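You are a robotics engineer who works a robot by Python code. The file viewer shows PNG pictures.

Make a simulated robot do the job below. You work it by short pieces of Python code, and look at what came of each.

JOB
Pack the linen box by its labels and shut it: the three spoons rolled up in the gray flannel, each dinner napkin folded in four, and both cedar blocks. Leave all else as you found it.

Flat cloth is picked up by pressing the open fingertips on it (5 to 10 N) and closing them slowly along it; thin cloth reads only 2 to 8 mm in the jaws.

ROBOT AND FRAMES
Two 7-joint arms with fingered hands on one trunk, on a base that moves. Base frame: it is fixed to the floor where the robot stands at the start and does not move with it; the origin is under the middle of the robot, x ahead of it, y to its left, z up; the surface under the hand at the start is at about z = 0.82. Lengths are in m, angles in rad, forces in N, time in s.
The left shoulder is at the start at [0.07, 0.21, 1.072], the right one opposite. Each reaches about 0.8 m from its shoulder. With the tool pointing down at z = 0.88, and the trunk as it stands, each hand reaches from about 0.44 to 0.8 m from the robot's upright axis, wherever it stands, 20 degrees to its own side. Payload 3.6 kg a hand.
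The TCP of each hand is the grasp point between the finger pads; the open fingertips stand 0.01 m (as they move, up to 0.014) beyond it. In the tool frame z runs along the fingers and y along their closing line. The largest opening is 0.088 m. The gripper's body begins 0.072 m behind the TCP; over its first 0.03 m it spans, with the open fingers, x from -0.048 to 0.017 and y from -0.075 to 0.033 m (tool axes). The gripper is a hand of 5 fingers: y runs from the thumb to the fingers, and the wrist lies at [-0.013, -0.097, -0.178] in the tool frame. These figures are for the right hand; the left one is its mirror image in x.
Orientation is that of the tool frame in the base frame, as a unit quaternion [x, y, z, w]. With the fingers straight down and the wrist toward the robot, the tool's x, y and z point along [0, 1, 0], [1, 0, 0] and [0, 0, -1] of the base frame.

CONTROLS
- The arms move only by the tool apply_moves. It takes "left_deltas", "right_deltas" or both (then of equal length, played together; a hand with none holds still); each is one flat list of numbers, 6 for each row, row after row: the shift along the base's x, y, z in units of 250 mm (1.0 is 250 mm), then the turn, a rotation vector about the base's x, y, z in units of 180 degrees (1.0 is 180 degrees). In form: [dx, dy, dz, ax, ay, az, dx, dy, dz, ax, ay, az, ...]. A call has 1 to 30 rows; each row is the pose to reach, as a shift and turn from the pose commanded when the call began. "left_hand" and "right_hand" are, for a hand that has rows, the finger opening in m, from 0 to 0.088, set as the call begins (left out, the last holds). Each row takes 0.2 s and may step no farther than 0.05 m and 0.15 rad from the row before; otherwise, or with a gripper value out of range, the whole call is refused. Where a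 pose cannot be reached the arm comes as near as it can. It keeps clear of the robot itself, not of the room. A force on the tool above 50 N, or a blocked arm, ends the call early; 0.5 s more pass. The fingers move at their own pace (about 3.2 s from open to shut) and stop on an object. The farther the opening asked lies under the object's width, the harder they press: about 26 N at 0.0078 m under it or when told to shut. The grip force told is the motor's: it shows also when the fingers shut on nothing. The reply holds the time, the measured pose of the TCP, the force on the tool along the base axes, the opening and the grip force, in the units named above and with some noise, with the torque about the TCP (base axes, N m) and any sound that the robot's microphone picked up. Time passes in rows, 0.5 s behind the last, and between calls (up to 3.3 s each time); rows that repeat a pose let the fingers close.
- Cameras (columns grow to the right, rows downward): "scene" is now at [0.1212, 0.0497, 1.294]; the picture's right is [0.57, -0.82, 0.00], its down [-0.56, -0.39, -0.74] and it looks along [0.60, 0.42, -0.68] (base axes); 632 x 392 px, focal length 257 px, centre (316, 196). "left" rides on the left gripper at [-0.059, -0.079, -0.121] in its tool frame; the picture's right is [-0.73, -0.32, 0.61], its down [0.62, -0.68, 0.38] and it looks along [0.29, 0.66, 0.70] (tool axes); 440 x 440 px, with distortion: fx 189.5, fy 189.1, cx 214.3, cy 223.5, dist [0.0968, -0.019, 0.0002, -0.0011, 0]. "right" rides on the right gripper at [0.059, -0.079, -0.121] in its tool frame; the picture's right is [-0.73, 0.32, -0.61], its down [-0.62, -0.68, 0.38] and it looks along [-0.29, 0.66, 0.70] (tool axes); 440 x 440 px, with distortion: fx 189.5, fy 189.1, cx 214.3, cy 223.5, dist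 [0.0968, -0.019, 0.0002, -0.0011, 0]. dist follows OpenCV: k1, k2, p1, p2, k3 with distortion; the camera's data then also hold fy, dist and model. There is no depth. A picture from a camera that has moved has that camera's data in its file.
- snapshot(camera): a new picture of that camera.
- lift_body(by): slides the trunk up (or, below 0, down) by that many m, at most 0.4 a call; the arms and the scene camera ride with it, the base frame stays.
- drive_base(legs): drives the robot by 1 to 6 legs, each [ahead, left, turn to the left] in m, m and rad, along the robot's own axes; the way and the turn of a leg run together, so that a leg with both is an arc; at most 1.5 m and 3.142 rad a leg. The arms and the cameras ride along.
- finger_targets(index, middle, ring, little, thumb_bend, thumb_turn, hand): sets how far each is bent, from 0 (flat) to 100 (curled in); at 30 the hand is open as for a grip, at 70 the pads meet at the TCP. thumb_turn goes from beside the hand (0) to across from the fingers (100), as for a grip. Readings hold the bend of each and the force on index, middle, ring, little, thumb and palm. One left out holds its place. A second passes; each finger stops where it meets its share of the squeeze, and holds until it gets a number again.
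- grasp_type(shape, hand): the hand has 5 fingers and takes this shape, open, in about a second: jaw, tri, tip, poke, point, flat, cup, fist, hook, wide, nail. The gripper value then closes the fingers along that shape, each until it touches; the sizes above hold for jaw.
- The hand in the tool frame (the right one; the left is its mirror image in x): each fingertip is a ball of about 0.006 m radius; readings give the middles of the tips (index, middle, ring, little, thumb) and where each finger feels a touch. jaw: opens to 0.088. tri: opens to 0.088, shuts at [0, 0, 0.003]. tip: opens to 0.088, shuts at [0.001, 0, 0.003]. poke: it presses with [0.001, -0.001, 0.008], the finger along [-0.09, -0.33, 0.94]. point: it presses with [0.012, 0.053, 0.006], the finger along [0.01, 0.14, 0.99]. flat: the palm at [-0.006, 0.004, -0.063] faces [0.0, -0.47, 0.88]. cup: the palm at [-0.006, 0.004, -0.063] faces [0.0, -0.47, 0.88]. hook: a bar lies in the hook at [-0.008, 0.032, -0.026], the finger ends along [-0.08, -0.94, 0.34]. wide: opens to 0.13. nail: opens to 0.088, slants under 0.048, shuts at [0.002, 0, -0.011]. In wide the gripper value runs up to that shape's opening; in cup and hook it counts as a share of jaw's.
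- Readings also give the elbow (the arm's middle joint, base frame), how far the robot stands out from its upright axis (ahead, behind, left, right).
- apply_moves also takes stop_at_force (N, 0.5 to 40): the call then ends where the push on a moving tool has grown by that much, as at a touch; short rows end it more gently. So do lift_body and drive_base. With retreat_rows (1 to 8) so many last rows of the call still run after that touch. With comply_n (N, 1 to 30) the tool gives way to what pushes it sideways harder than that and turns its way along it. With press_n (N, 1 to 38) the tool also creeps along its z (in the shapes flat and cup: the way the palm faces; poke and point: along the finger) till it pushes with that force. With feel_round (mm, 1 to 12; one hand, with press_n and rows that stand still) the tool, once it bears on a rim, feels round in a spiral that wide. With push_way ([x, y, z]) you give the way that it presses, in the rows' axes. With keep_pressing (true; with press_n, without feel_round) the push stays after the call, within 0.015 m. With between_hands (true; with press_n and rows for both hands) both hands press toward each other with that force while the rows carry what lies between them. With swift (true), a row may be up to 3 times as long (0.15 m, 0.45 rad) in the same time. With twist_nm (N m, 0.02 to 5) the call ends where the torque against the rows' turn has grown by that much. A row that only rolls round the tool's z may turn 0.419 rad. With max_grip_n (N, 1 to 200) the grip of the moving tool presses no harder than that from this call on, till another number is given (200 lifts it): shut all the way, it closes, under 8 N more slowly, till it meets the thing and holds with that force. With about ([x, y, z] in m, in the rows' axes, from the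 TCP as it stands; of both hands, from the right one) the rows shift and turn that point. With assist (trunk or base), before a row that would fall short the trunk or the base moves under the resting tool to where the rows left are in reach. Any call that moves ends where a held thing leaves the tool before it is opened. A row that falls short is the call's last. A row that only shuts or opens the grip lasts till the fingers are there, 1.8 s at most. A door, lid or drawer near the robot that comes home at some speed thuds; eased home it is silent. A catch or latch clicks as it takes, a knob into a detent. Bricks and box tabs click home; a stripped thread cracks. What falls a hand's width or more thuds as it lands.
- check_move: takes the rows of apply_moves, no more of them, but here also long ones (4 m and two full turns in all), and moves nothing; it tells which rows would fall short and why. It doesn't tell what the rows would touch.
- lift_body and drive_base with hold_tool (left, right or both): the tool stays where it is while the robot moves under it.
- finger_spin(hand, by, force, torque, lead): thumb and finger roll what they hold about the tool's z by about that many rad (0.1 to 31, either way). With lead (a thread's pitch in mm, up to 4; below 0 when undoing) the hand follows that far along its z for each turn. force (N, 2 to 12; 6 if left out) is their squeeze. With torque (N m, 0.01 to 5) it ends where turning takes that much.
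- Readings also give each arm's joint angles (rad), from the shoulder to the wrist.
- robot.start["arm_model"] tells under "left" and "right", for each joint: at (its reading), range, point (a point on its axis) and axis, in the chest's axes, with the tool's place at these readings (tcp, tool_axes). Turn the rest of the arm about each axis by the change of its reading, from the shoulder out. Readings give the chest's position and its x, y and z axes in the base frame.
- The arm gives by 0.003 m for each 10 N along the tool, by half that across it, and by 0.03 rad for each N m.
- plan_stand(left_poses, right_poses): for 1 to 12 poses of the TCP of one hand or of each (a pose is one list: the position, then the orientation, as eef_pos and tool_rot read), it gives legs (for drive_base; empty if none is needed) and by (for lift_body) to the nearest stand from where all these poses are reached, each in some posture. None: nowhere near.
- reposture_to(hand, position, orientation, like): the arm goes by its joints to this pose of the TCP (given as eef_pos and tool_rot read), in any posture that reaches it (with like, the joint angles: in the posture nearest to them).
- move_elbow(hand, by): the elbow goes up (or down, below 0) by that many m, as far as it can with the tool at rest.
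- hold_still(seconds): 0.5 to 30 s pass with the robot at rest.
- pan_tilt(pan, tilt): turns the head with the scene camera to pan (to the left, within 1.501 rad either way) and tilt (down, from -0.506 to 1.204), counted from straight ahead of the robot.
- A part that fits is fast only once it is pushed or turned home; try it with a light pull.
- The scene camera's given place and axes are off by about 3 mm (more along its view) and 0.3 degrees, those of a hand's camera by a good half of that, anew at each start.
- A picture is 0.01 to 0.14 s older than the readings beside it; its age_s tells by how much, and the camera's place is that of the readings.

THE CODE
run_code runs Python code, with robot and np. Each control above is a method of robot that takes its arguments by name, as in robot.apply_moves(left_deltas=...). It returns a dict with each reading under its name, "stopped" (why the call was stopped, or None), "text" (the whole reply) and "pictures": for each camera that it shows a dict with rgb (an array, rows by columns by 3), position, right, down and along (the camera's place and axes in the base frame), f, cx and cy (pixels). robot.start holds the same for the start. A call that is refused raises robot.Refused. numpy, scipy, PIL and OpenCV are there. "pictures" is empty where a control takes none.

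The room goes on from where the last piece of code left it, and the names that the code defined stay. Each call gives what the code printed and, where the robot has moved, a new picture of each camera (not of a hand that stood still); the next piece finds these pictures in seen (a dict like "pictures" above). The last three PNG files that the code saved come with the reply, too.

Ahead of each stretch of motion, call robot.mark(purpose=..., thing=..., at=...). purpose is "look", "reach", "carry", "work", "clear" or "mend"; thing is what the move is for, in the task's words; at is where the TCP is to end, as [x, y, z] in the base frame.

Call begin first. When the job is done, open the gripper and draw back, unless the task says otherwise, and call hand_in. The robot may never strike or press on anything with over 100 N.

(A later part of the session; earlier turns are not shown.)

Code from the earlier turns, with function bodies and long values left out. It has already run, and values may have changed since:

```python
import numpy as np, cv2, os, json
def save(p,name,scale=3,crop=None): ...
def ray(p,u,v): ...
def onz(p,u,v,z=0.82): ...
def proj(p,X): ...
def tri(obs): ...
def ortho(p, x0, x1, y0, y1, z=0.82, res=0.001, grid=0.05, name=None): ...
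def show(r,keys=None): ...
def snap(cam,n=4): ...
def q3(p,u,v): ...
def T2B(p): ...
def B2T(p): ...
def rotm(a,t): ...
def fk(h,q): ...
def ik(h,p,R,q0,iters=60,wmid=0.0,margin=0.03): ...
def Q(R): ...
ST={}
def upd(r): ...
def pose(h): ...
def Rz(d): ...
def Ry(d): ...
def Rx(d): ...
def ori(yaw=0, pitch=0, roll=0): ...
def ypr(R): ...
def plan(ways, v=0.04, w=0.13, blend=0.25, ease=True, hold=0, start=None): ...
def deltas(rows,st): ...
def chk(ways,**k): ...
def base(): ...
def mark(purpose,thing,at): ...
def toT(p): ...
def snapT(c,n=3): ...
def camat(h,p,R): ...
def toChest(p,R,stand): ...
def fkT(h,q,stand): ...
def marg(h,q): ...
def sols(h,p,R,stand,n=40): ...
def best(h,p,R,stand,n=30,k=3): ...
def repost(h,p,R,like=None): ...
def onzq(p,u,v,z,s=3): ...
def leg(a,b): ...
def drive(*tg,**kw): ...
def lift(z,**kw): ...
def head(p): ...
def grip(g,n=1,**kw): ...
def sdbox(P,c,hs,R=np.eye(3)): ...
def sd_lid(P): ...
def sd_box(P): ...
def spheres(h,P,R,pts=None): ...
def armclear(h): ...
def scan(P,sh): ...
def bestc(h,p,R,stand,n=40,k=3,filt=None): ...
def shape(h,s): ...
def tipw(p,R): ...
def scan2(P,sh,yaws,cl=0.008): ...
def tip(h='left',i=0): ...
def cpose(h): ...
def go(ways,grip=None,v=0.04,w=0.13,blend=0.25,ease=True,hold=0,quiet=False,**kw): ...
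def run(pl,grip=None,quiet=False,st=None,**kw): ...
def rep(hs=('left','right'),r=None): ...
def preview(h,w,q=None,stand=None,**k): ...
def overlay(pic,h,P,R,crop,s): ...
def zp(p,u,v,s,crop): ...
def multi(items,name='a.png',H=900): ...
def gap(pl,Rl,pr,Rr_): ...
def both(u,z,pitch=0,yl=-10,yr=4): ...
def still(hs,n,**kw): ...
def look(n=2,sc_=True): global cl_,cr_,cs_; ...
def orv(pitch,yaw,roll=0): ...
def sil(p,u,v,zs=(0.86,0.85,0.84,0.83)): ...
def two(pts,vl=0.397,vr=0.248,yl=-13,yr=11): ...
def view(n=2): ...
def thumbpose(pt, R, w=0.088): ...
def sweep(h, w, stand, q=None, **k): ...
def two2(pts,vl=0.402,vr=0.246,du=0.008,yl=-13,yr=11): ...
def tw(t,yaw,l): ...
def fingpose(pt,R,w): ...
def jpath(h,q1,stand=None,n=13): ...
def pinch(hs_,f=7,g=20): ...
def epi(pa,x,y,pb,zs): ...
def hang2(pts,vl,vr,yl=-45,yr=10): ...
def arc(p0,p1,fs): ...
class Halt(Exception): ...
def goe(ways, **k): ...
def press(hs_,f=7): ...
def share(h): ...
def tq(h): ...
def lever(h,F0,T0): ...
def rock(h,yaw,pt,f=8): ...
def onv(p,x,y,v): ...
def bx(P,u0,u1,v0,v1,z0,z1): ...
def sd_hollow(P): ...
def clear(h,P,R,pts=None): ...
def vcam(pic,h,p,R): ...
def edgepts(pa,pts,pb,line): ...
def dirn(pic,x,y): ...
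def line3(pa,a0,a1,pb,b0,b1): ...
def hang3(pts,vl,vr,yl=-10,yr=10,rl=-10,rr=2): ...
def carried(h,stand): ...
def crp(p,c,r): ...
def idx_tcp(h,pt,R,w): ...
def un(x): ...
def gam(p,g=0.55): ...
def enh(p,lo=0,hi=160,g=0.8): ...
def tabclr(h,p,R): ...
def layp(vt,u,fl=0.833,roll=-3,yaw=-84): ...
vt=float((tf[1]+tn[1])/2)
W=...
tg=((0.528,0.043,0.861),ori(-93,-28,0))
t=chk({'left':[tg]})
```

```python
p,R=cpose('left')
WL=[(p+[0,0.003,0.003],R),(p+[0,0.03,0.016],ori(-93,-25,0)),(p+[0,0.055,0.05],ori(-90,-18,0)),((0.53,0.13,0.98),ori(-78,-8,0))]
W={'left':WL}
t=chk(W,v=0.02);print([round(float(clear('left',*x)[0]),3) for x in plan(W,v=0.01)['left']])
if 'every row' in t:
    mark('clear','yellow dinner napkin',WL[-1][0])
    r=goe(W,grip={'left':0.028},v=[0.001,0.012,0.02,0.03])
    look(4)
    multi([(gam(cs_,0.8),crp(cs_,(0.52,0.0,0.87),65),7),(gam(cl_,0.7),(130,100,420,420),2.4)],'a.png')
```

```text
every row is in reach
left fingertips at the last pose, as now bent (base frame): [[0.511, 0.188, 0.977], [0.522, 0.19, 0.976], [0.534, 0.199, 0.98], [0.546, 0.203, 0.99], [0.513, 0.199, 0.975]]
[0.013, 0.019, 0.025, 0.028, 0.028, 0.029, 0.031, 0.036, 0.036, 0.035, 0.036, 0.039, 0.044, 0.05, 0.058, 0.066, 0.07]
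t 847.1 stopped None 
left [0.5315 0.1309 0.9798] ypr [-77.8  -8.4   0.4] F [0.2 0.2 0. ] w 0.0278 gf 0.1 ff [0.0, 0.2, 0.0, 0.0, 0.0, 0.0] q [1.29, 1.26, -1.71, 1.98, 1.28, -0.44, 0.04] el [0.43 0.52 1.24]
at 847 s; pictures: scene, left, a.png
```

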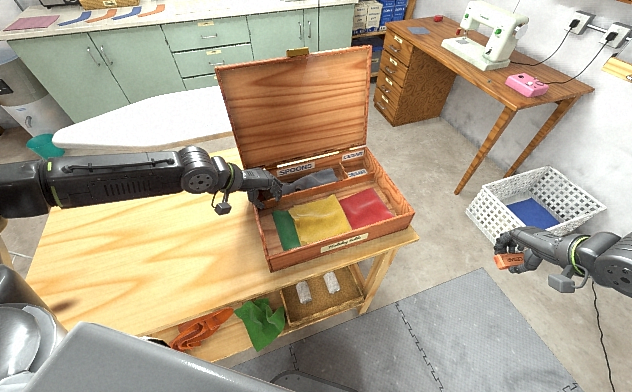

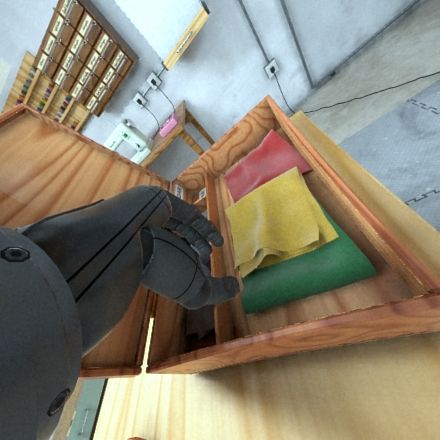

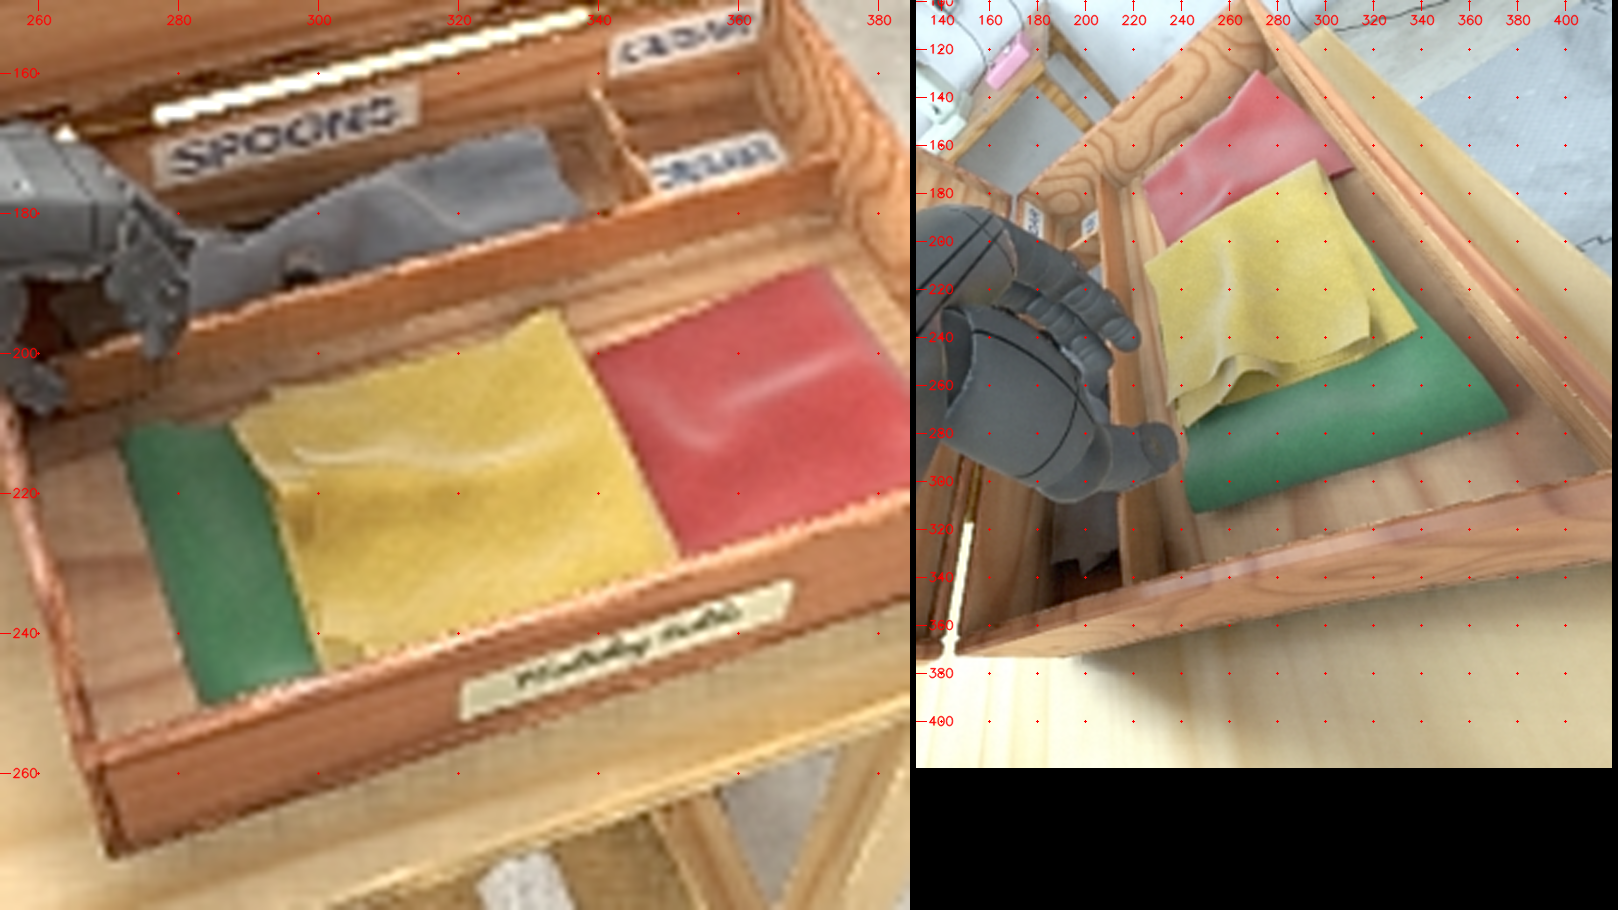

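```python
print('yellow',[onz(cl_,*x,0.838).round(3) for x in ((296,166),(338,236),(318,239),(241,277),(235,267),(225,209))])
look(6)
multi([(cs_,(330,140,385,190),14),(cs_,(278,38,320,66),14)],'a.png')
g1=np.array([0.796,0.2535,0.8345]);R1=ori(-97.5,0)
pr2=np.array([0.66,-0.212,0.84]);R2=ori(90,16)
pl1=np.array([0.66,-0.178,0.84]);R3=ori(-90,-8)
for S in ((0.11,0.0,0,1.283),(0.11,0.05,0,1.283),(0.11,0.0,0,1.22),(0.11,0.05,0,1.22),(0.11,0.1,0,1.22),(0.11,-0.05,0,1.22)):
    print(S)
    print('  R',sweep('right',[carried('right',S),((0.58,-0.26,1.02),ori(60,5)),(pr2+[0,0,0.1],R2),(pr2,R2)],S))
    a=sweep('left',[((0.6,0.3,1.0),ori(-70,-5)),(g1+[0,0,0.06],R1),(g1,R1)],S);print('  L',a)
    print('  L2',sweep('left',[(g1,R1),(g1+[-0.02,0.01,0.1],R1),((0.63,0.22,1.0),R3),((0.61,-0.1,1.0),R3),(pl1+[0,0,0.1],R3),(pl1,R3)],S,q=a[3]))
```

```text
yellow [array([ 0.448, -0.084,  0.838]), array([0.453, 0.072, 0.838]), array([0.474, 0.065, 0.838]), array([0.599, 0.072, 0.838]), array([0.607, 0.051, 0.838]), array([ 0.608, -0.094,  0.838])]
(0.11, 0.0, 0, 1.283)
  R (np.float64(0.0001), np.float64(0.38), np.float64(-0.0), array([ 1.21,  0.56, -1.78,  1.01,  1.92, -0.94, -1.3 ]))
  L (np.float64(0.0924), np.float64(0.03), np.float64(0.008), array([ 1.16,  0.24, -1.66,  0.08,  2.42, -1.32, -2.07]))
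  L2 (np.float64(0.0924), np.float64(0.03), np.float64(-0.006), array([ 1.03, -0.25, -1.55,  0.36,  2.1 , -0.78, -1.39]))
(0.11, 0.05, 0, 1.283)
  R (np.float64(0.0001), np.float64(0.35), np.float64(-0.0), array([ 1.21,  0.63, -1.78,  0.95,  1.98, -0.97, -1.43]))
  L (np.float64(0.0883), np.float64(0.08), np.float64(0.016), array([ 1.15,  0.3 , -1.57,  0.36,  2.26, -1.19, -1.89]))
  L2 (np.float64(0.0883), np.float64(0.03), np.float64(-0.011), array([ 1.04, -0.37, -1.57,  0.29,  2.08, -0.69, -1.36]))
(0.11, 0.0, 0, 1.22)
  R (np.float64(0.0001), np.float64(0.26), np.float64(-0.0), array([ 1.33,  0.66, -1.76,  1.19,  1.87, -1.02, -1.17]))
  L (np.float64(0.0714), np.float64(0.03), np.float64(0.016), array([ 1.36,  0.38, -2.14,  0.43,  2.81, -1.21, -1.98]))
  L2 (np.float64(0.0712), np.float64(0.03), np.float64(-0.007), array([ 1.24, -0.35, -2.15,  0.27,  2.82, -0.84, -1.44]))
(0.11, 0.05, 0, 1.22)
  R (np.float64(0.0001), np.float64(0.23), np.float64(-0.0), array([ 1.32,  0.73, -1.76,  1.15,  1.92, -1.05, -1.3 ]))
  L (np.float64(0.0608), np.float64(0.03), np.float64(0.025), array([ 1.38,  0.32, -2.16,  0.46,  2.81, -1.13, -1.91]))
  L2 (np.float64(0.0609), np.float64(0.03), np.float64(-0.006), array([ 1.15, -0.37, -1.57,  0.33,  2.08, -0.79, -1.25]))
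(0.11, 0.1, 0, 1.22)
  R (np.float64(0.0001), np.float64(0.19), np.float64(-0.0), array([ 1.32,  0.78, -1.75,  1.06,  1.98, -1.09, -1.44]))
  L (np.float64(0.0645), np.float64(0.03), np.float64(0.028), array([ 1.25,  0.09, -1.59,  0.06,  2.28, -1.35, -1.9 ]))
  L2 (np.float64(0.1365), np.float64(0.03), np.float64(-0.031), array([ 1.14, -0.37, -1.57,  0.45,  1.96, -0.67, -1.1 ]))
(0.11, -0.05, 0, 1.22)
  R (np.float64(0.0001), np.float64(0.29), np.float64(-0.0), array([ 1.33,  0.57, -1.75,  1.21,  1.82, -1.  , -1.05]))
  L (np.float64(0.0765), np.float64(0.03), np.float64(0.009), array([ 1.38,  0.46, -2.16,  0.46,  2.81, -1.2 , -2.03]))
  L2 (np.float64(0.0754), np.float64(0.03), np.float64(-0.007), array([ 1.37, -0.09, -2.15,  0.72,  2.82, -0.66, -1.43]))
at 847 s; pictures: a.png
```

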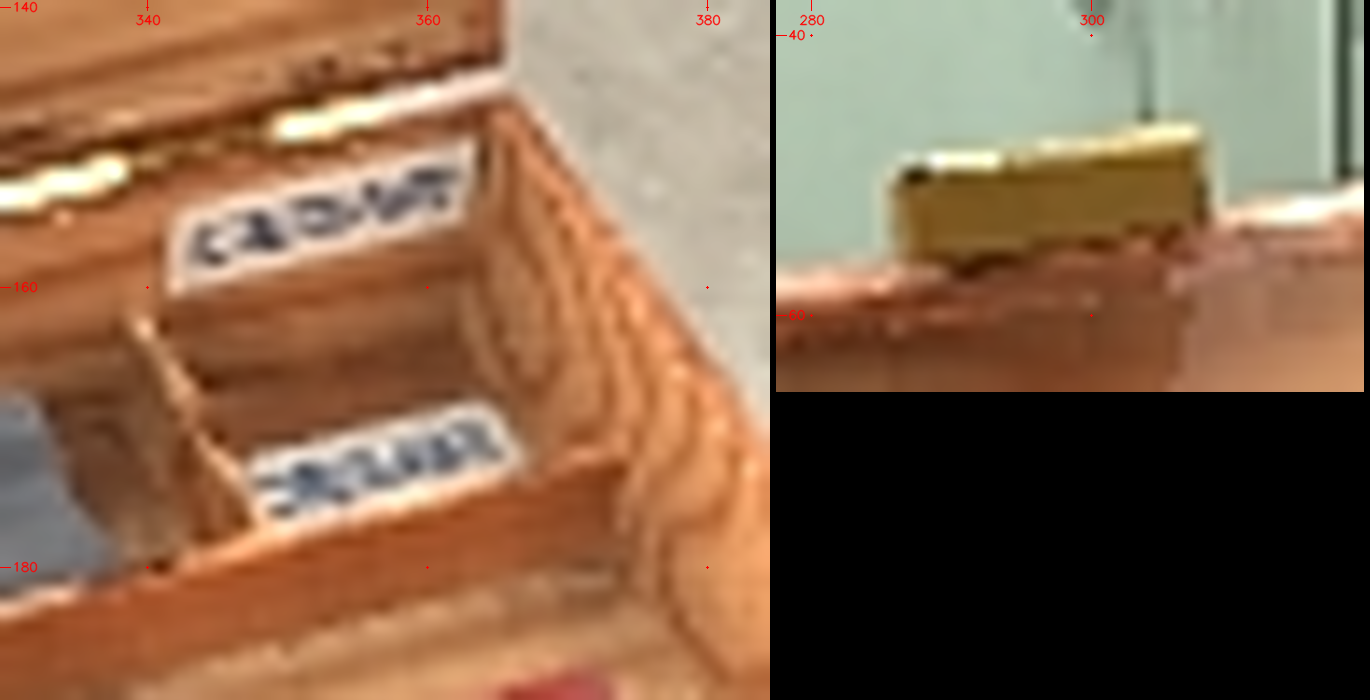

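```python
for S in ((0.11,0.05,0,1.283),(0.11,0.1,0,1.283),(0.11,0.05,0,1.22),(0.11,0.0,0,1.22)):
  for rl in (20,30,40):
    R1=ori(-97.5,0,rl);R3=ori(-90,-5,rl)
    a=sweep('left',[carried('left',S),((0.66,0.32,1.0),ori(-80,-5,rl/2)),(g1+[0,0,0.06],R1),(g1,R1)],S)
    b=sweep('left',[(g1,R1),(g1+[-0.02,0.01,0.1],R1),((0.63,0.22,1.0),R3),((0.61,-0.1,1.0),R3),(pl1+[0,0,0.1],R3),(pl1,R3)],S,q=a[3])
    print(S,rl,a,b)
```

```text
(0.11, 0.05, 0, 1.283) 20 (np.float64(0.0481), np.float64(0.26), np.float64(0.027), array([ 1.07,  0.31, -1.33,  0.36,  2.15, -1.01, -2.17])) (np.float64(0.0485), np.float64(0.03), np.float64(-0.009), array([ 1.  , -0.37, -1.57,  0.39,  1.75, -0.46, -1.3 ]))
(0.11, 0.05, 0, 1.283) 30 (np.float64(0.0308), np.float64(0.16), np.float64(0.034), array([ 1.01,  0.34, -1.23,  0.4 ,  2.15, -0.91, -2.33])) (np.float64(0.0312), np.float64(0.05), np.float64(-0.007), array([ 0.93, -0.35, -1.45,  0.47,  1.35, -0.35, -1.17]))
(0.11, 0.05, 0, 1.283) 40 (np.float64(0.0159), np.float64(0.08), np.float64(0.042), array([ 1.02,  0.21, -1.09,  0.11,  2.25, -0.94, -2.7 ])) (np.float64(0.1455), np.float64(0.03), np.float64(-0.021), array([ 0.9 , -0.37, -1.54,  0.06,  2.83, -0.54, -2.72]))
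(0.11, 0.1, 0, 1.283) 20 (np.float64(0.0431), np.float64(0.06), np.float64(0.031), array([ 1.09,  0.11, -1.28,  0.09,  2.12, -1.04, -2.24])) (np.float64(0.1207), np.float64(0.03), np.float64(-0.019), array([ 1.02, -0.37, -1.72,  0.49,  1.64, -0.36, -1.02]))
(0.11, 0.1, 0, 1.283) 30 (np.float64(0.0259), np.float64(0.33), np.float64(0.037), array([ 1.01,  0.24, -1.17,  0.36,  2.05, -0.88, -2.28])) (np.float64(0.0329), np.float64(0.03), np.float64(0.003), array([ 0.9 , -0.37, -1.43,  0.51,  1.11, -0.34, -0.96]))
(0.11, 0.1, 0, 1.283) 40 (np.float64(0.0079), np.float64(0.25), np.float64(0.045), array([ 0.99,  0.21, -1.12,  0.29,  2.19, -0.81, -2.56])) (np.float64(0.0235), np.float64(0.03), np.float64(-0.0), array([ 0.9 , -0.37, -1.57,  0.56,  0.67, -0.21, -0.52]))
(0.11, 0.05, 0, 1.22) 20 (np.float64(0.0249), np.float64(0.16), np.float64(0.036), array([ 1.18,  0.35, -1.42,  0.41,  2.19, -1.07, -2.08])) (np.float64(0.0249), np.float64(0.14), np.float64(-0.007), array([ 1.15, -0.26, -1.65,  0.67,  1.6 , -0.51, -0.92]))
(0.11, 0.05, 0, 1.22) 30 (np.float64(0.0024), np.float64(0.16), np.float64(0.044), array([ 1.16,  0.26, -1.33,  0.19,  2.24, -1.05, -2.35])) (np.float64(0.0024), np.float64(0.16), np.float64(-0.007), array([ 1.17, -0.2 , -1.77,  0.86,  1.17, -0.37, -0.5 ]))
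(0.11, 0.05, 0, 1.22) 40 (np.float64(0.0001), np.float64(0.46), np.float64(0.045), array([ 1.06,  0.47, -1.28,  0.62,  2.24, -0.81, -2.36])) (np.float64(0.0002), np.float64(0.25), np.float64(-0.007), array([ 1.07, -0.15, -1.67,  0.97,  0.58, -0.4 , -0.2 ]))
(0.11, 0.0, 0, 1.22) 20 (np.float64(0.033), np.float64(0.18), np.float64(0.03), array([ 1.18,  0.41, -1.42,  0.37,  2.23, -1.13, -2.16])) (np.float64(0.033), np.float64(0.16), np.float64(-0.007), array([ 1.18, -0.05, -1.7 ,  0.96,  1.51, -0.48, -0.77]))
(0.11, 0.0, 0, 1.22) 30 (np.float64(0.014), np.float64(0.04), np.float64(0.043), array([ 1.17,  0.28, -1.3 ,  0.07,  2.27, -1.15, -2.46])) (np.float64(0.0141), np.float64(0.04), np.float64(-0.007), array([ 1.13, -0.  , -1.68,  1.1 ,  1.01, -0.43, -0.45]))
(0.11, 0.0, 0, 1.22) 40 (np.float64(0.0002), np.float64(0.36), np.float64(0.045), array([ 1.09,  0.44, -1.28,  0.39,  2.34, -0.96, -2.53])) (np.float64(0.0001), np.float64(0.35), np.float64(-0.007), array([ 1.06,  0.03, -1.64,  1.19,  0.53, -0.43, -0.19]))
at 847 s; pictures: none, as the robot has not moved
```

```python
S3=(0.11,0.06,0)
for S in ((0.11,0.06,0,1.19),):
    R1=ori(-97.5,0,30);R3=ori(-90,-5,30)
    a=sweep('left',[((0.62,0.30,0.95),ori(-60,-5,5)),((0.70,0.30,0.94),ori(-85,-3,20)),(g1+[0,0,0.06],R1),(g1,R1)],S)
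    b=sweep('left',[(g1,R1),(g1+[-0.02,0.01,0.1],R1),((0.63,0.22,1.0),R3),((0.61,-0.1,1.0),R3),(pl1+[0,0,0.1],R3),(pl1,R3)],S,q=a[3]);print(a,b)
print(carried('left',S3)[0],carried('right',S3)[0])
mark('carry','cedar block',carried('right',S3)[0])
drive((0.065,0.10,-6),S3)
head((0.64,-0.08,0.92))
look(4)
multi([(cs_,crp(cs_,(0.677,-0.2,0.86),40),9),(cr_,crp(cr_,(0.677,-0.2,0.86),90),4)],'a.png')
```

```text
(np.float64(0.0002), np.float64(0.45), np.float64(0.045), array([ 1.19,  0.41, -1.37,  0.53,  2.19, -0.97, -2.14])) (np.float64(0.0002), np.float64(0.2), np.float64(-0.007), array([ 1.24, -0.2 , -1.77,  0.91,  1.16, -0.41, -0.43]))
[0.5922 0.2939 0.9798] [ 0.5642 -0.2374  1.0001]
t 850.5 stopped None 
left [0.5896 0.2971 0.9805] ypr [-42.7  -8.3   0.2] F [-0.3  0.3  0.6] w 0.0278 gf 0.1 ff [0.0, 0.0, 0.0, 0.0, 0.0, 0.0] q [1.29, 1.26, -1.71, 1.98, 1.29, -0.45, 0.03] el [0.29 0.55 1.24]
right [ 0.5637 -0.2342  1.0007] ypr [26.1  0.2  0. ] F [0.8 0.3 0.2] w 0.0224 gf 10.5 ff [5.3, 3.3, 1.0, 0.0, 9.4, 0.1] q [1.48, 1.42, -1.82, 2.1, 1.12, -0.67, 0.41] el [ 0.25 -0.45  1.26]
base [0.11  0.059 0.261 1.282]
at 852 s; pictures: scene, right, left, a.png
```

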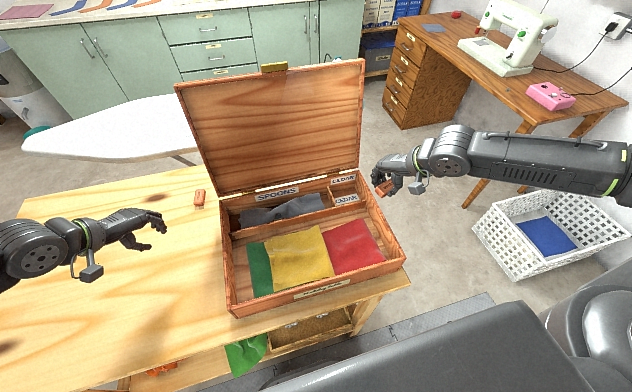

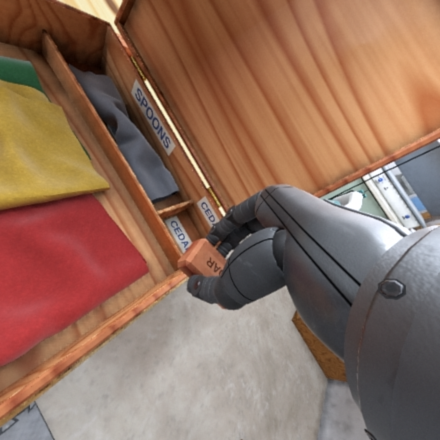

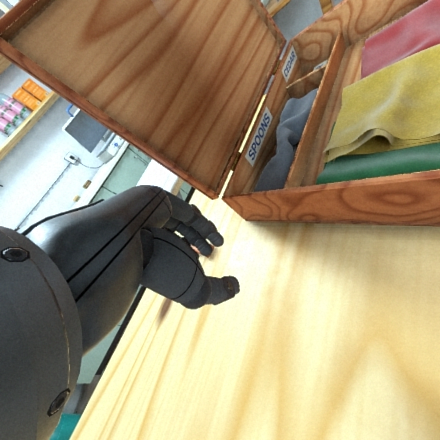

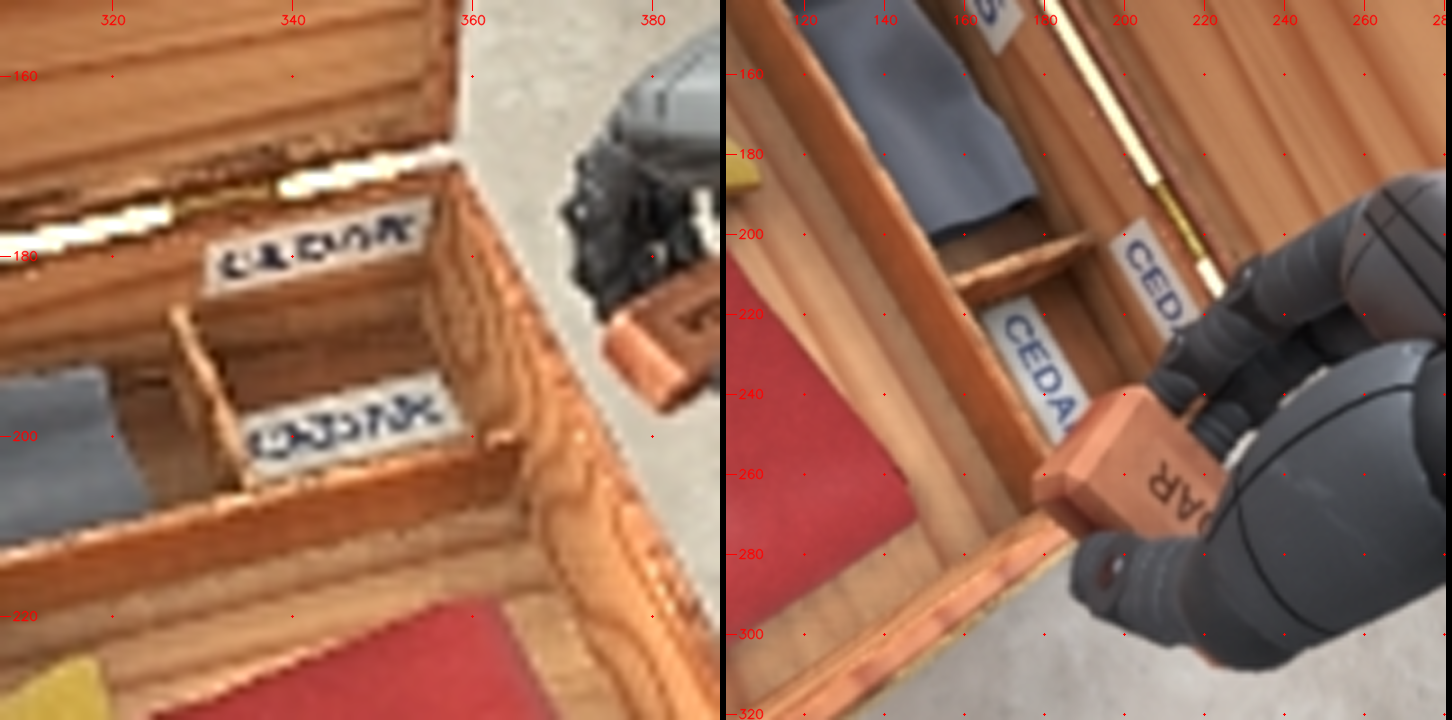

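```python
print(tri([(cs_,327.3,186),(cr_,191,200.5)]));print(tri([(cs_,334.7,206.5),(cr_,155,213)]))
print('main divider at right wall',onz(cs_,365,200,0.858),'back-right top',onz(cs_,355.5,172.5,0.90),onz(cs_,358.5,169.5,0.90),'floor corner',onz(cs_,355,189.5,0.826))
print('right wall top inner',onz(cr_,120,304,0.90),onz(cr_,170,271,0.90),'outer',onz(cr_,130,311,0.90),onz(cr_,184,279,0.90))
print('floor/right wall',onz(cr_,110,298,0.826),onz(cr_,170,262,0.826))
p,R=pose('right')
multi([(cs_,crp(cs_,p,28),12),(cr_,(165,225,255,315),7)],'a.png')
multi([(cl_,(250,20,370,140),7)],'b.png')
print(np.round(ST['right_fingertips'],4),ST['right_touch'] if 'right_touch' in ST else '')
```

```text
(array([ 0.7199, -0.1449,  0.8576]), [0.0015195389092382027, 0.0015195389092382515])
(array([ 0.6408, -0.1429,  0.853 ]), [0.0017494573478571925, 0.0017494573478570002])
main divider at right wall [ 0.6361 -0.2379  0.858 ] back-right top [ 0.7152 -0.2333  0.9   ] [ 0.7243 -0.247   0.9   ] floor corner [ 0.7059 -0.2375  0.826 ]
right wall top inner [ 0.5238 -0.2316  0.9   ] [ 0.5857 -0.2321  0.9   ] outer [ 0.5282 -0.243   0.9   ] [ 0.5968 -0.2506  0.9   ]
floor/right wall [ 0.536  -0.2231  0.826 ] [ 0.6327 -0.2248  0.826 ]
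[[ 0.0047  0.0175  0.0027]
 [-0.0106  0.016   0.0033]
 [-0.0233  0.0146  0.0006]
 [-0.0358  0.013  -0.0104]
 [-0.0002 -0.0211  0.0024]] [[0.005, 0.0129, 0.0044], [-0.0094, 0.0124, 0.0031], [-0.0228, 0.0106, 0.0012], None, [0.0002, -0.0156, 0.0018]]
at 852 s; pictures: a.png, b.png
```

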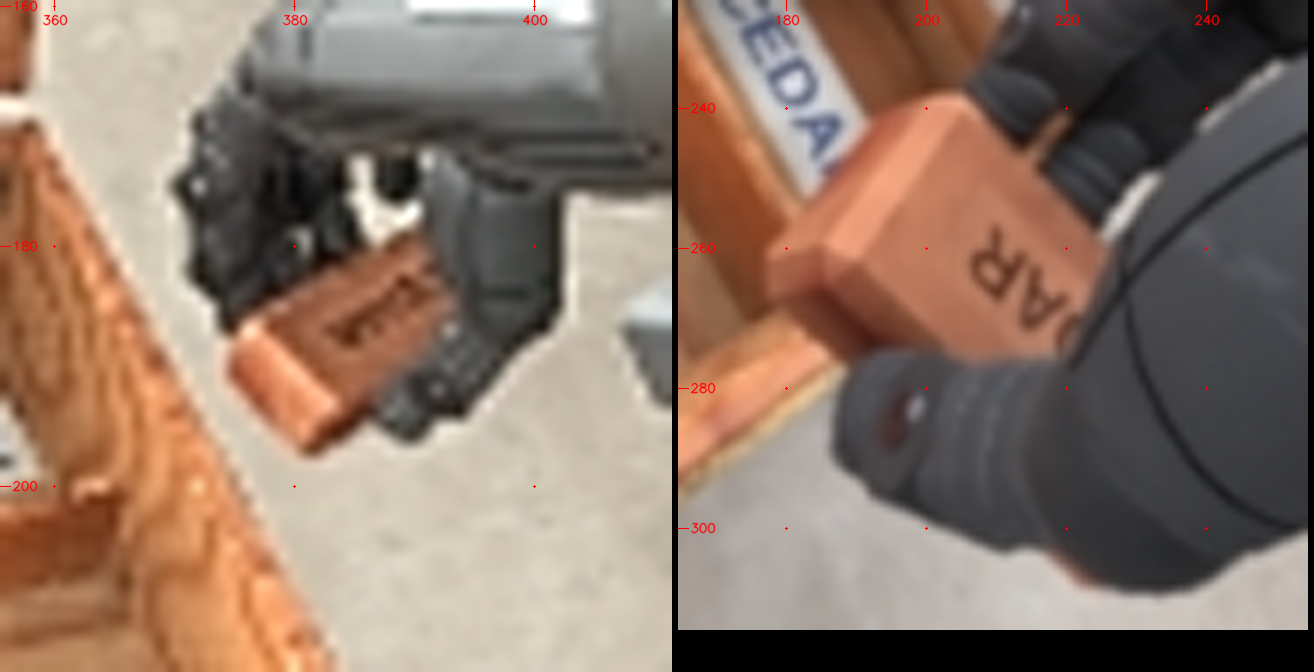

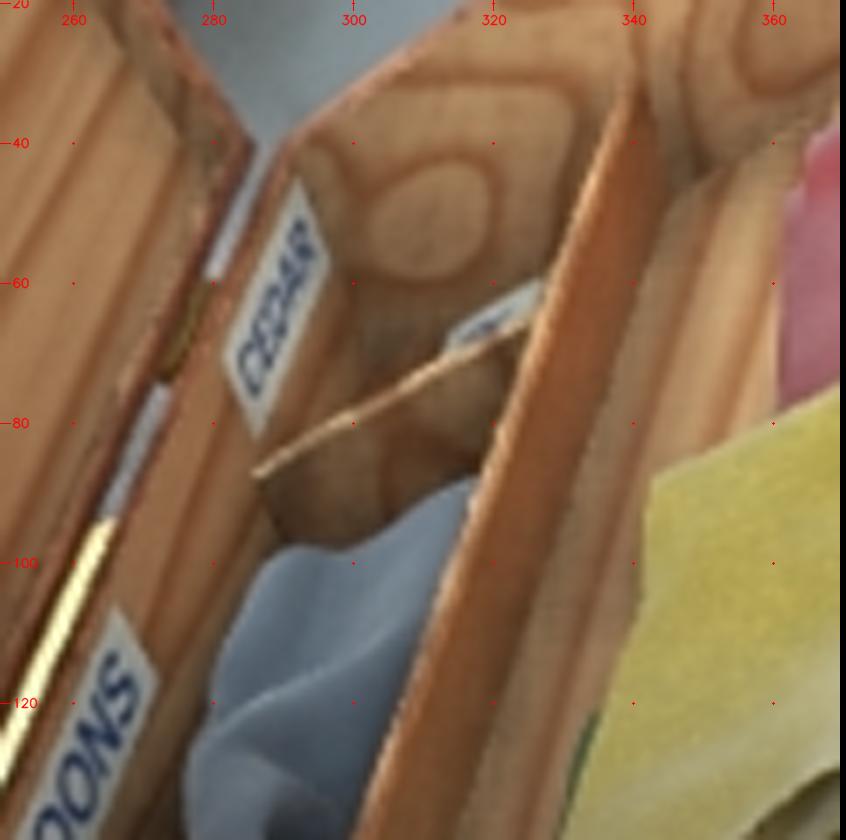

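```python
DV=np.array([0.002,0.007,0])
def clr(h,p,R): 
    c=clear(h,np.array(p)-DV,R);return round(float(c[0]),3),c[1]
R2=ori(90,18,-4);pA=np.array([0.664,-0.204,0.844])
W={'right':[((0.63,-0.215,0.975),ori(70,10,-3)),(pA+[0,0,0.07],R2)]}
t=chk({'right':W['right']+[(pA,R2)]});print([clr('right',*x) for x in plan({'right':W['right']+[(pA,R2)]},v=0.02)['right']])
if 'every row' in t:
    mark('carry','cedar block',pA)
    r=go(W,v=0.03)
    look(4)
    multi([(cs_,crp(cs_,(0.677,-0.2,0.88),40),8),(cr_,(110,160,310,360),3.4)],'a.png')
    multi([(cl_,(250,0,370,120),7)],'b.png')
```

```text
every row is in reach
right fingertips at the last pose, as now bent (base frame): [[0.677, -0.113, 0.836], [0.692, -0.112, 0.837], [0.704, -0.111, 0.84], [0.716, -0.108, 0.852], [0.685, -0.148, 0.847]]
[(0.09, 12), (0.087, 12), (0.084, 12), (0.081, 12), (0.077, 12), (0.074, 12), (0.067, 11), (0.055, 12), (0.04, 12), (0.025, 12), (0.01, 12), (0.001, 12), (0.001, 12), (0.001, 12), (0.001, 12)]
t 855.3 stopped None 
right [ 0.6644 -0.2046  0.9139] ypr [89.9 18.1 -3.9] F [ 1.1 -0.3 -0.4] w 0.0224 gf 9.9 ff [5.0, 3.3, 1.0, 0.1, 9.3, 0.1] q [1.37, 0.79, -1.79, 1.26, 1.85, -0.98, -1.23] el [ 0.41 -0.35  1.22]
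at 855 s; pictures: scene, right, a.png, b.png
```

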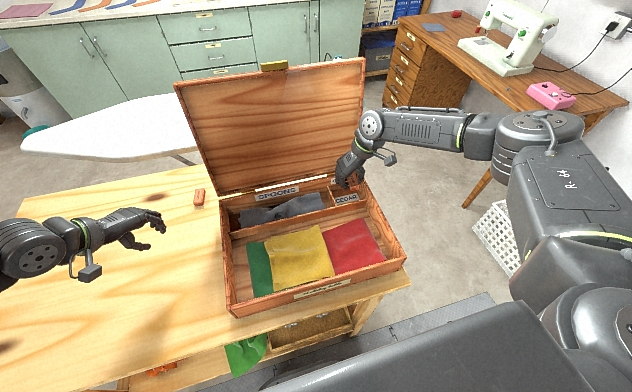

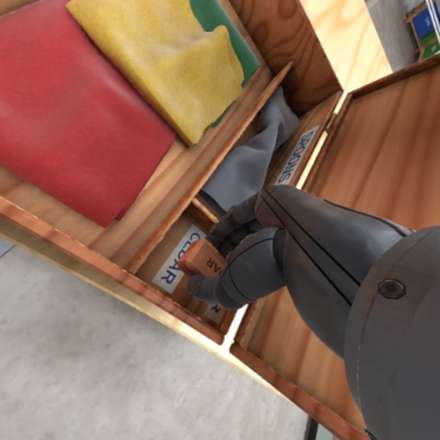

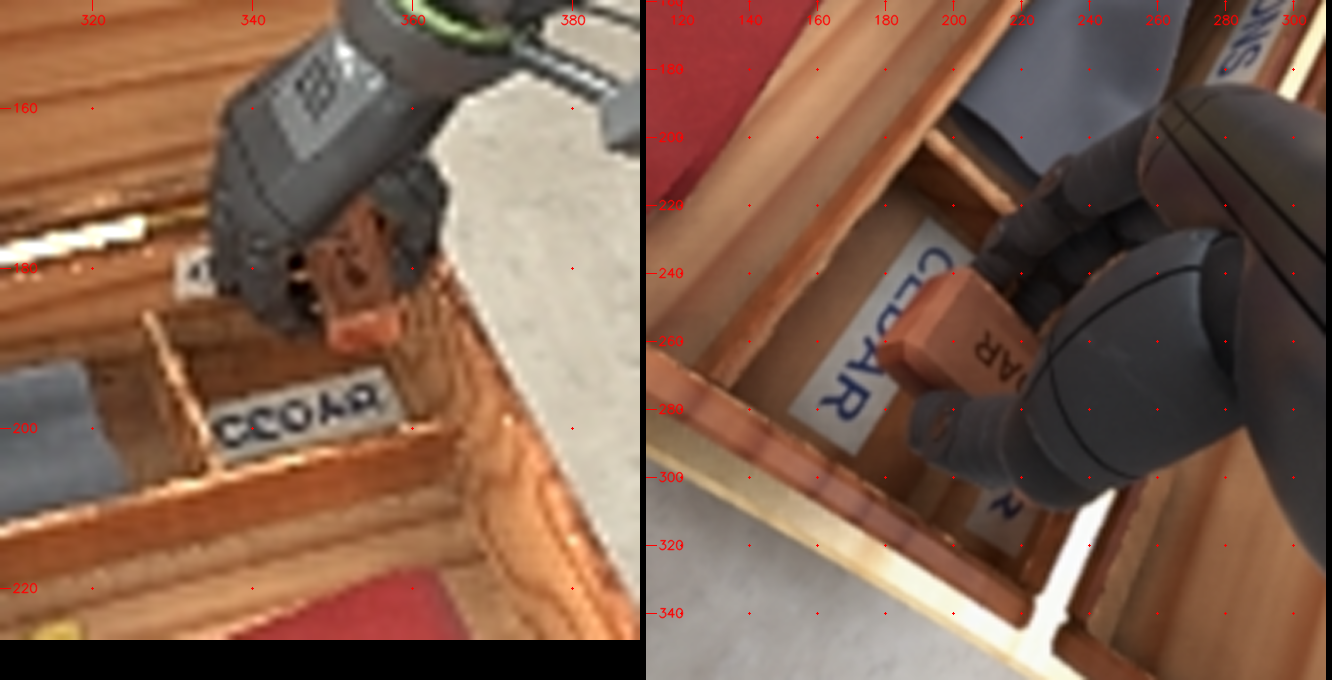

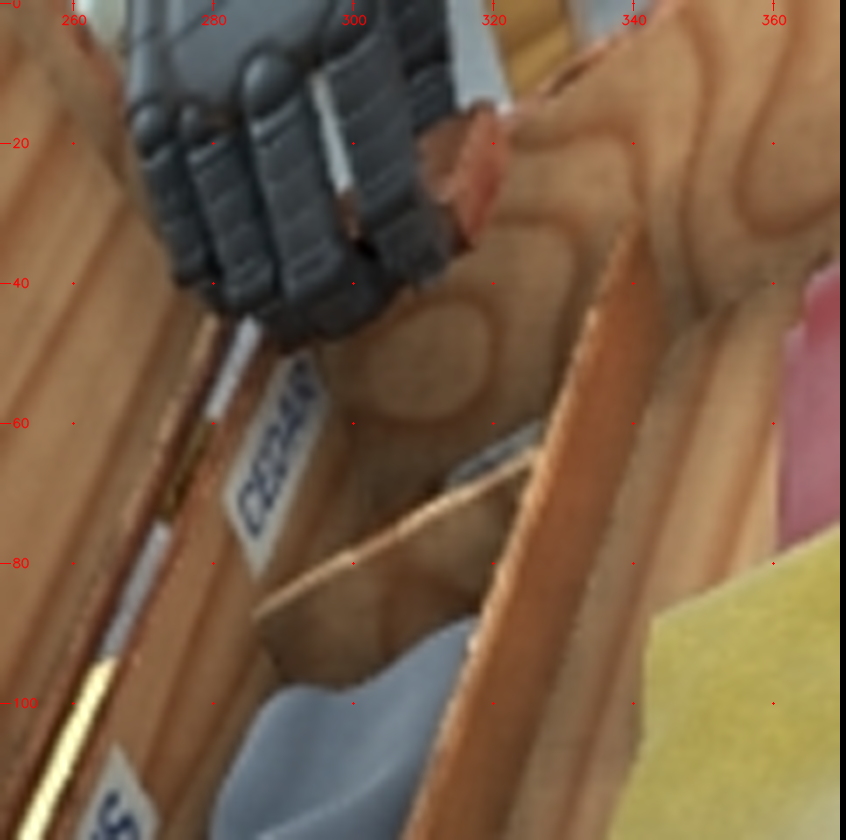

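```python
print('right wall inner',[onz(cr_,*x,0.90).round(4) for x in ((110,261),(160,294),(216,334))],'outer',[onz(cr_,*x,0.90).round(4) for x in ((110,274),(221,345))])
print('divider inner',[onz(cr_,*x,0.856).round(4) for x in ((136,273),(165,235),(191,203))])
print('small divider',[onz(cr_,*x,0.856).round(4) for x in ((192,201),(215,219))])
print('back inner',[onz(cr_,*x,0.90).round(4) for x in ((216,334),(228,310))])
p,R=pose('right')
print('block front corners',tri([(cs_,350,190.5),(cr_,200,237)]),tri([(cs_,358.5,188),(cr_,177,261)]))
print([tip('right',i).round(4) for i in range(5)])
```

```text
right wall inner [array([ 0.6102, -0.242 ,  0.9   ]), array([ 0.6531, -0.2431,  0.9   ]), array([ 0.7159, -0.2454,  0.9   ])] outer [array([ 0.6157, -0.2485,  0.9   ]), array([ 0.7256, -0.2502,  0.9   ])]
divider inner [array([ 0.6384, -0.2393,  0.856 ]), array([ 0.6381, -0.1954,  0.856 ]), array([ 0.6395, -0.1481,  0.856 ])]
small divider [array([ 0.6391, -0.1454,  0.856 ]), array([ 0.675 , -0.1423,  0.856 ])]
back inner [array([ 0.7159, -0.2454,  0.9   ]), array([ 0.7167, -0.2242,  0.9   ])]
block front corners (array([ 0.6529, -0.1893,  0.9009]), [0.0013132916551635992, 0.001313291655163604]) (array([ 0.6498, -0.2163,  0.9031]), [0.001609122921618805, 0.0016091229216188654])
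[array([ 0.6603, -0.1888,  0.9056]), array([ 0.6755, -0.1905,  0.9065]), array([ 0.688 , -0.191 ,  0.9104]), array([ 0.6998, -0.1891,  0.9221]), array([ 0.6643, -0.2254,  0.9182])]
at 855 s; pictures: none, as the robot has not moved
```

```python
pA=np.array([0.660,-0.2095,0.842])
mark('carry','cedar block',pA)
r=go({'right':[(pA+[0,0.001,0.04],R2),(pA+[0,0,0.008],R2),(pA-[0,0,0.003],R2)]},v=[0.015,0.012,0.004],stop_at_force=3)
look(3)
multi([(cs_,crp(cs_,(0.677,-0.2,0.86),35),9),(cr_,(110,160,310,360),3.4)],'a.png')
```

```text
t 859.1 stopped stopped in row 9 (right hand): the force on the tool changed by as much as was asked; the commanded pose now lies on the row's line, as far along as the tool got 
right [ 0.66   -0.2098  0.8444] ypr [89.9 18.  -3.9] F [ 0.8 -0.2  0.5] w 0.0226 gf 9.6 ff [5.5, 2.9, 0.8, 0.0, 9.0, 0.1] q [1.22, 0.71, -1.78, 1.1, 1.88, -0.88, -1.35] el [ 0.41 -0.33  1.18]
at 859 s; pictures: scene, right, a.png
```

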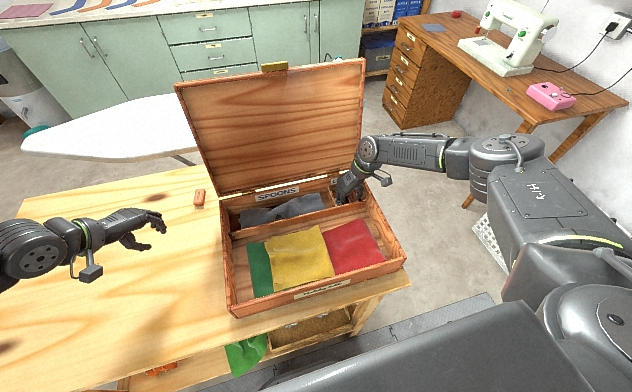

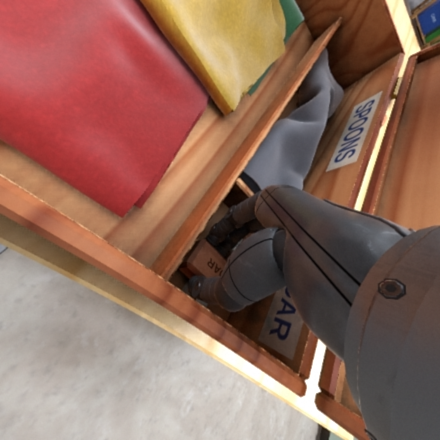

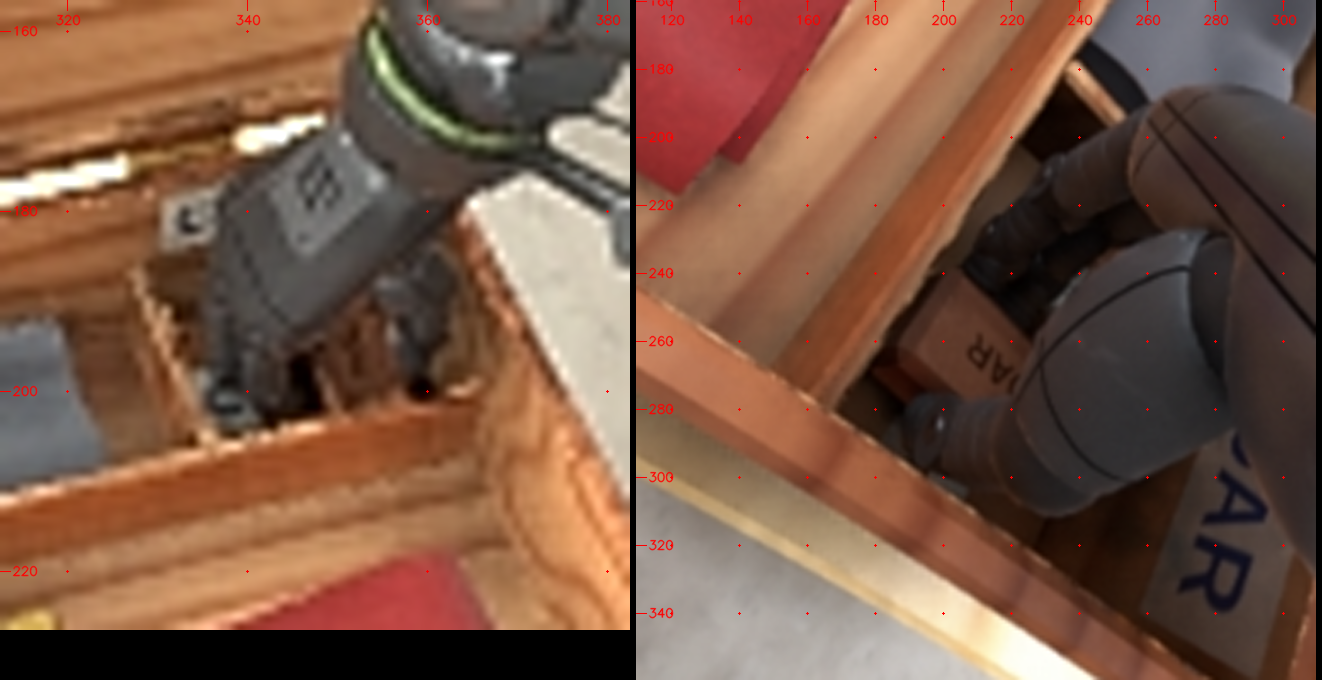

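```python
p,R=cpose('right');pl_,Rl_=cpose('left')
R1=ori(-97.5,0,30)
WR=[(p+[0,0.002,0.001],R),(p+[0,0.003,0.035],R),(p+[-0.005,0.002,0.09],R),((0.60,-0.25,1.03),ori(70,0,0)),((0.54,-0.30,1.12),ori(45,-20,5))]
WL=[(pl_,Rl_),(pl_,Rl_),(pl_+[0.005,0,0],ori(-46,-8,2)),((0.66,0.295,0.995),ori(-70,-4,16)),((0.735,0.27,1.0),ori(-92,0,28))]
W={'right':WR,'left':WL}
t=chk(W);print([clr('right',*x)[0] for x in plan(W,v=0.02)['right']],[clr('left',*x)[0] for x in plan(W,v=0.04)['left']])
if 'every row' in t:
    mark('clear','cedar block',WR[-1][0])
    r=goe(W,grip={'right':0.032,'left':0.046},v=[0.001,0.012,0.025,0.035,0.035])
    look(4)
    multi([(cs_,crp(cs_,(0.677,-0.2,0.86),35),9),(cl_,crp(cl_,(0.807,0.252,0.83),70),4.5)],'a.png')
```

```text
every row is in reach
left fingertips at the last pose, as now bent (base frame): [[0.698, 0.33, 0.994], [0.71, 0.331, 1.002], [0.721, 0.332, 1.011], [0.728, 0.331, 1.026], [0.699, 0.372, 0.998]]
right fingertips at the last pose, as now bent (base frame): [[0.577, -0.22, 1.123], [0.587, -0.229, 1.122], [0.597, -0.239, 1.122], [0.604, -0.252, 1.131], [0.558, -0.25, 1.111]]
[-0.003, -0.002, -0.002, 0.011, 0.029, 0.045, 0.059, 0.073, 0.085, 0.096, 0.108, 0.121, 0.135, 0.151, 0.167, 0.185, 0.203, 0.212] [0.122, 0.122, 0.122, 0.122, 0.123, 0.118, 0.105, 0.092, 0.079, 0.067, 0.055, 0.05]
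t 864.4 stopped None 
right [ 0.5401 -0.2998  1.1196] ypr [ 44.9 -19.8   4.8] F [1.3 0.6 0.8] w 0.0326 gf 0.0 ff [0.0, 0.0, 0.1, 0.0, 0.1, 0.0] q [1.54, 1.74, -1.63, 1.96, 2.33, -0.75, -0.91] el [ 0.16 -0.46  1.28]
left [0.7347 0.2684 1.0003] ypr [-92.    0.1  27.9] F [ 0.3  1.1 -0.5] w 0.0458 gf 0.0 ff [0.0, 0.1, 0.1, 0.0, 0.1, 0.1] q [1.28, 0.82, -1.48, 1.31, 1.98, -0.78, -1.57] el [0.4  0.48 1.21]
at 864 s; pictures: scene, right, left, a.png
```

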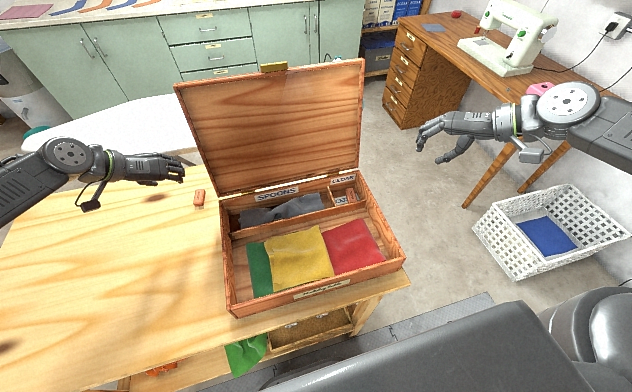

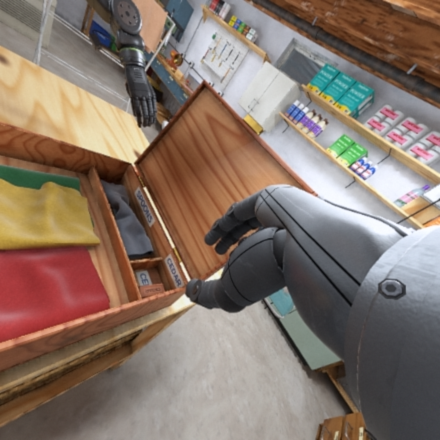

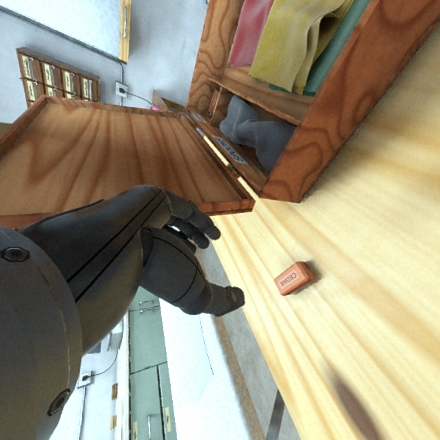

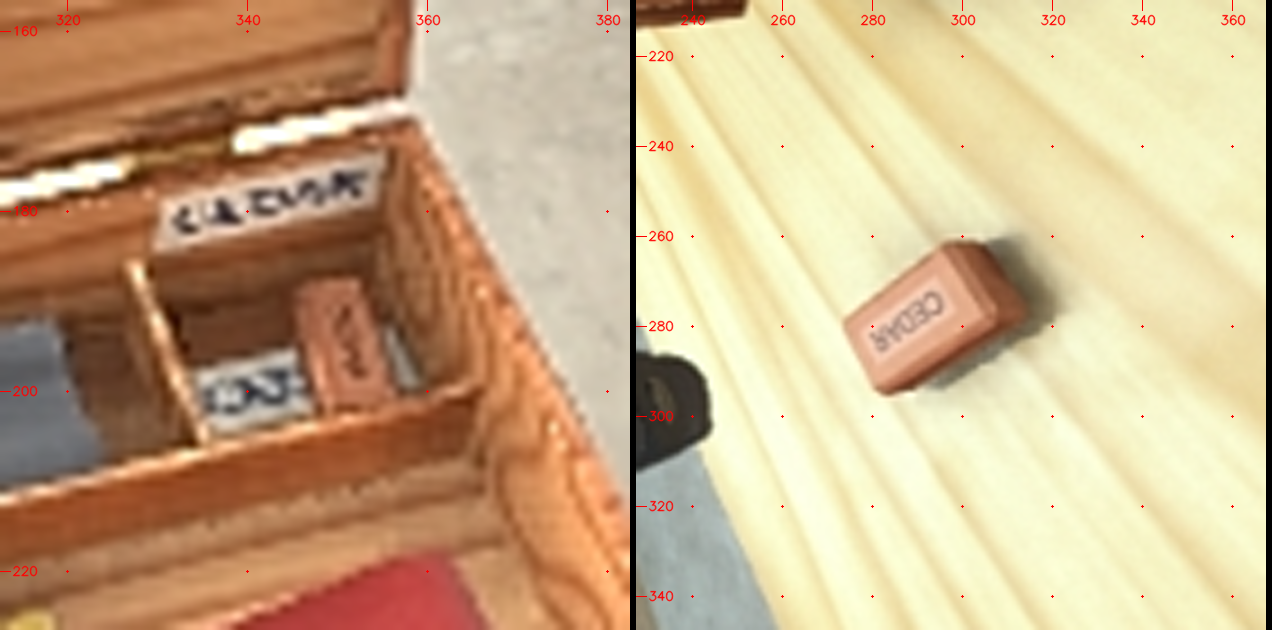

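```python
cs=[onz(cl_,*x,0.838) for x in ((274,279),(296,261.5),(307,280),(282,295))];print(np.round(cs,4))
print(tri([(cl_,290,279),(cs_,200,195.7)]))
c1=np.mean(cs,axis=0);ax=un((cs[0]+cs[3]-cs[1]-cs[2]));az=np.degrees(np.arctan2(ax[1],ax[0]));print(c1,az)
multi([(cs_,(188,182,212,212),16),(cr_,(225,100,285,160),10)],'a.png')
print('A',[onz(cs_,*x,0.844).round(4) for x in ((345,188.5),(352.5,187.5),(356,201.5),(348.5,203))])
KEEP=dict(s=cs_,r=cr_,l=cl_)
```

```text
[[0.8405 0.23   0.838 ]
 [0.7867 0.2372 0.838 ]
 [0.7918 0.2646 0.838 ]
 [0.8448 0.2556 0.838 ]]
(array([0.8146, 0.2477, 0.8377]), [0.0002452727342965737, 0.0002452727342966669])
[0.8159 0.2468 0.838 ] -8.576995562990332
A [array([ 0.7058, -0.2012,  0.844 ]), array([ 0.7027, -0.2258,  0.844 ]), array([ 0.6475, -0.2155,  0.844 ]), array([ 0.6488, -0.1912,  0.844 ])]
at 864 s; pictures: a.png
```

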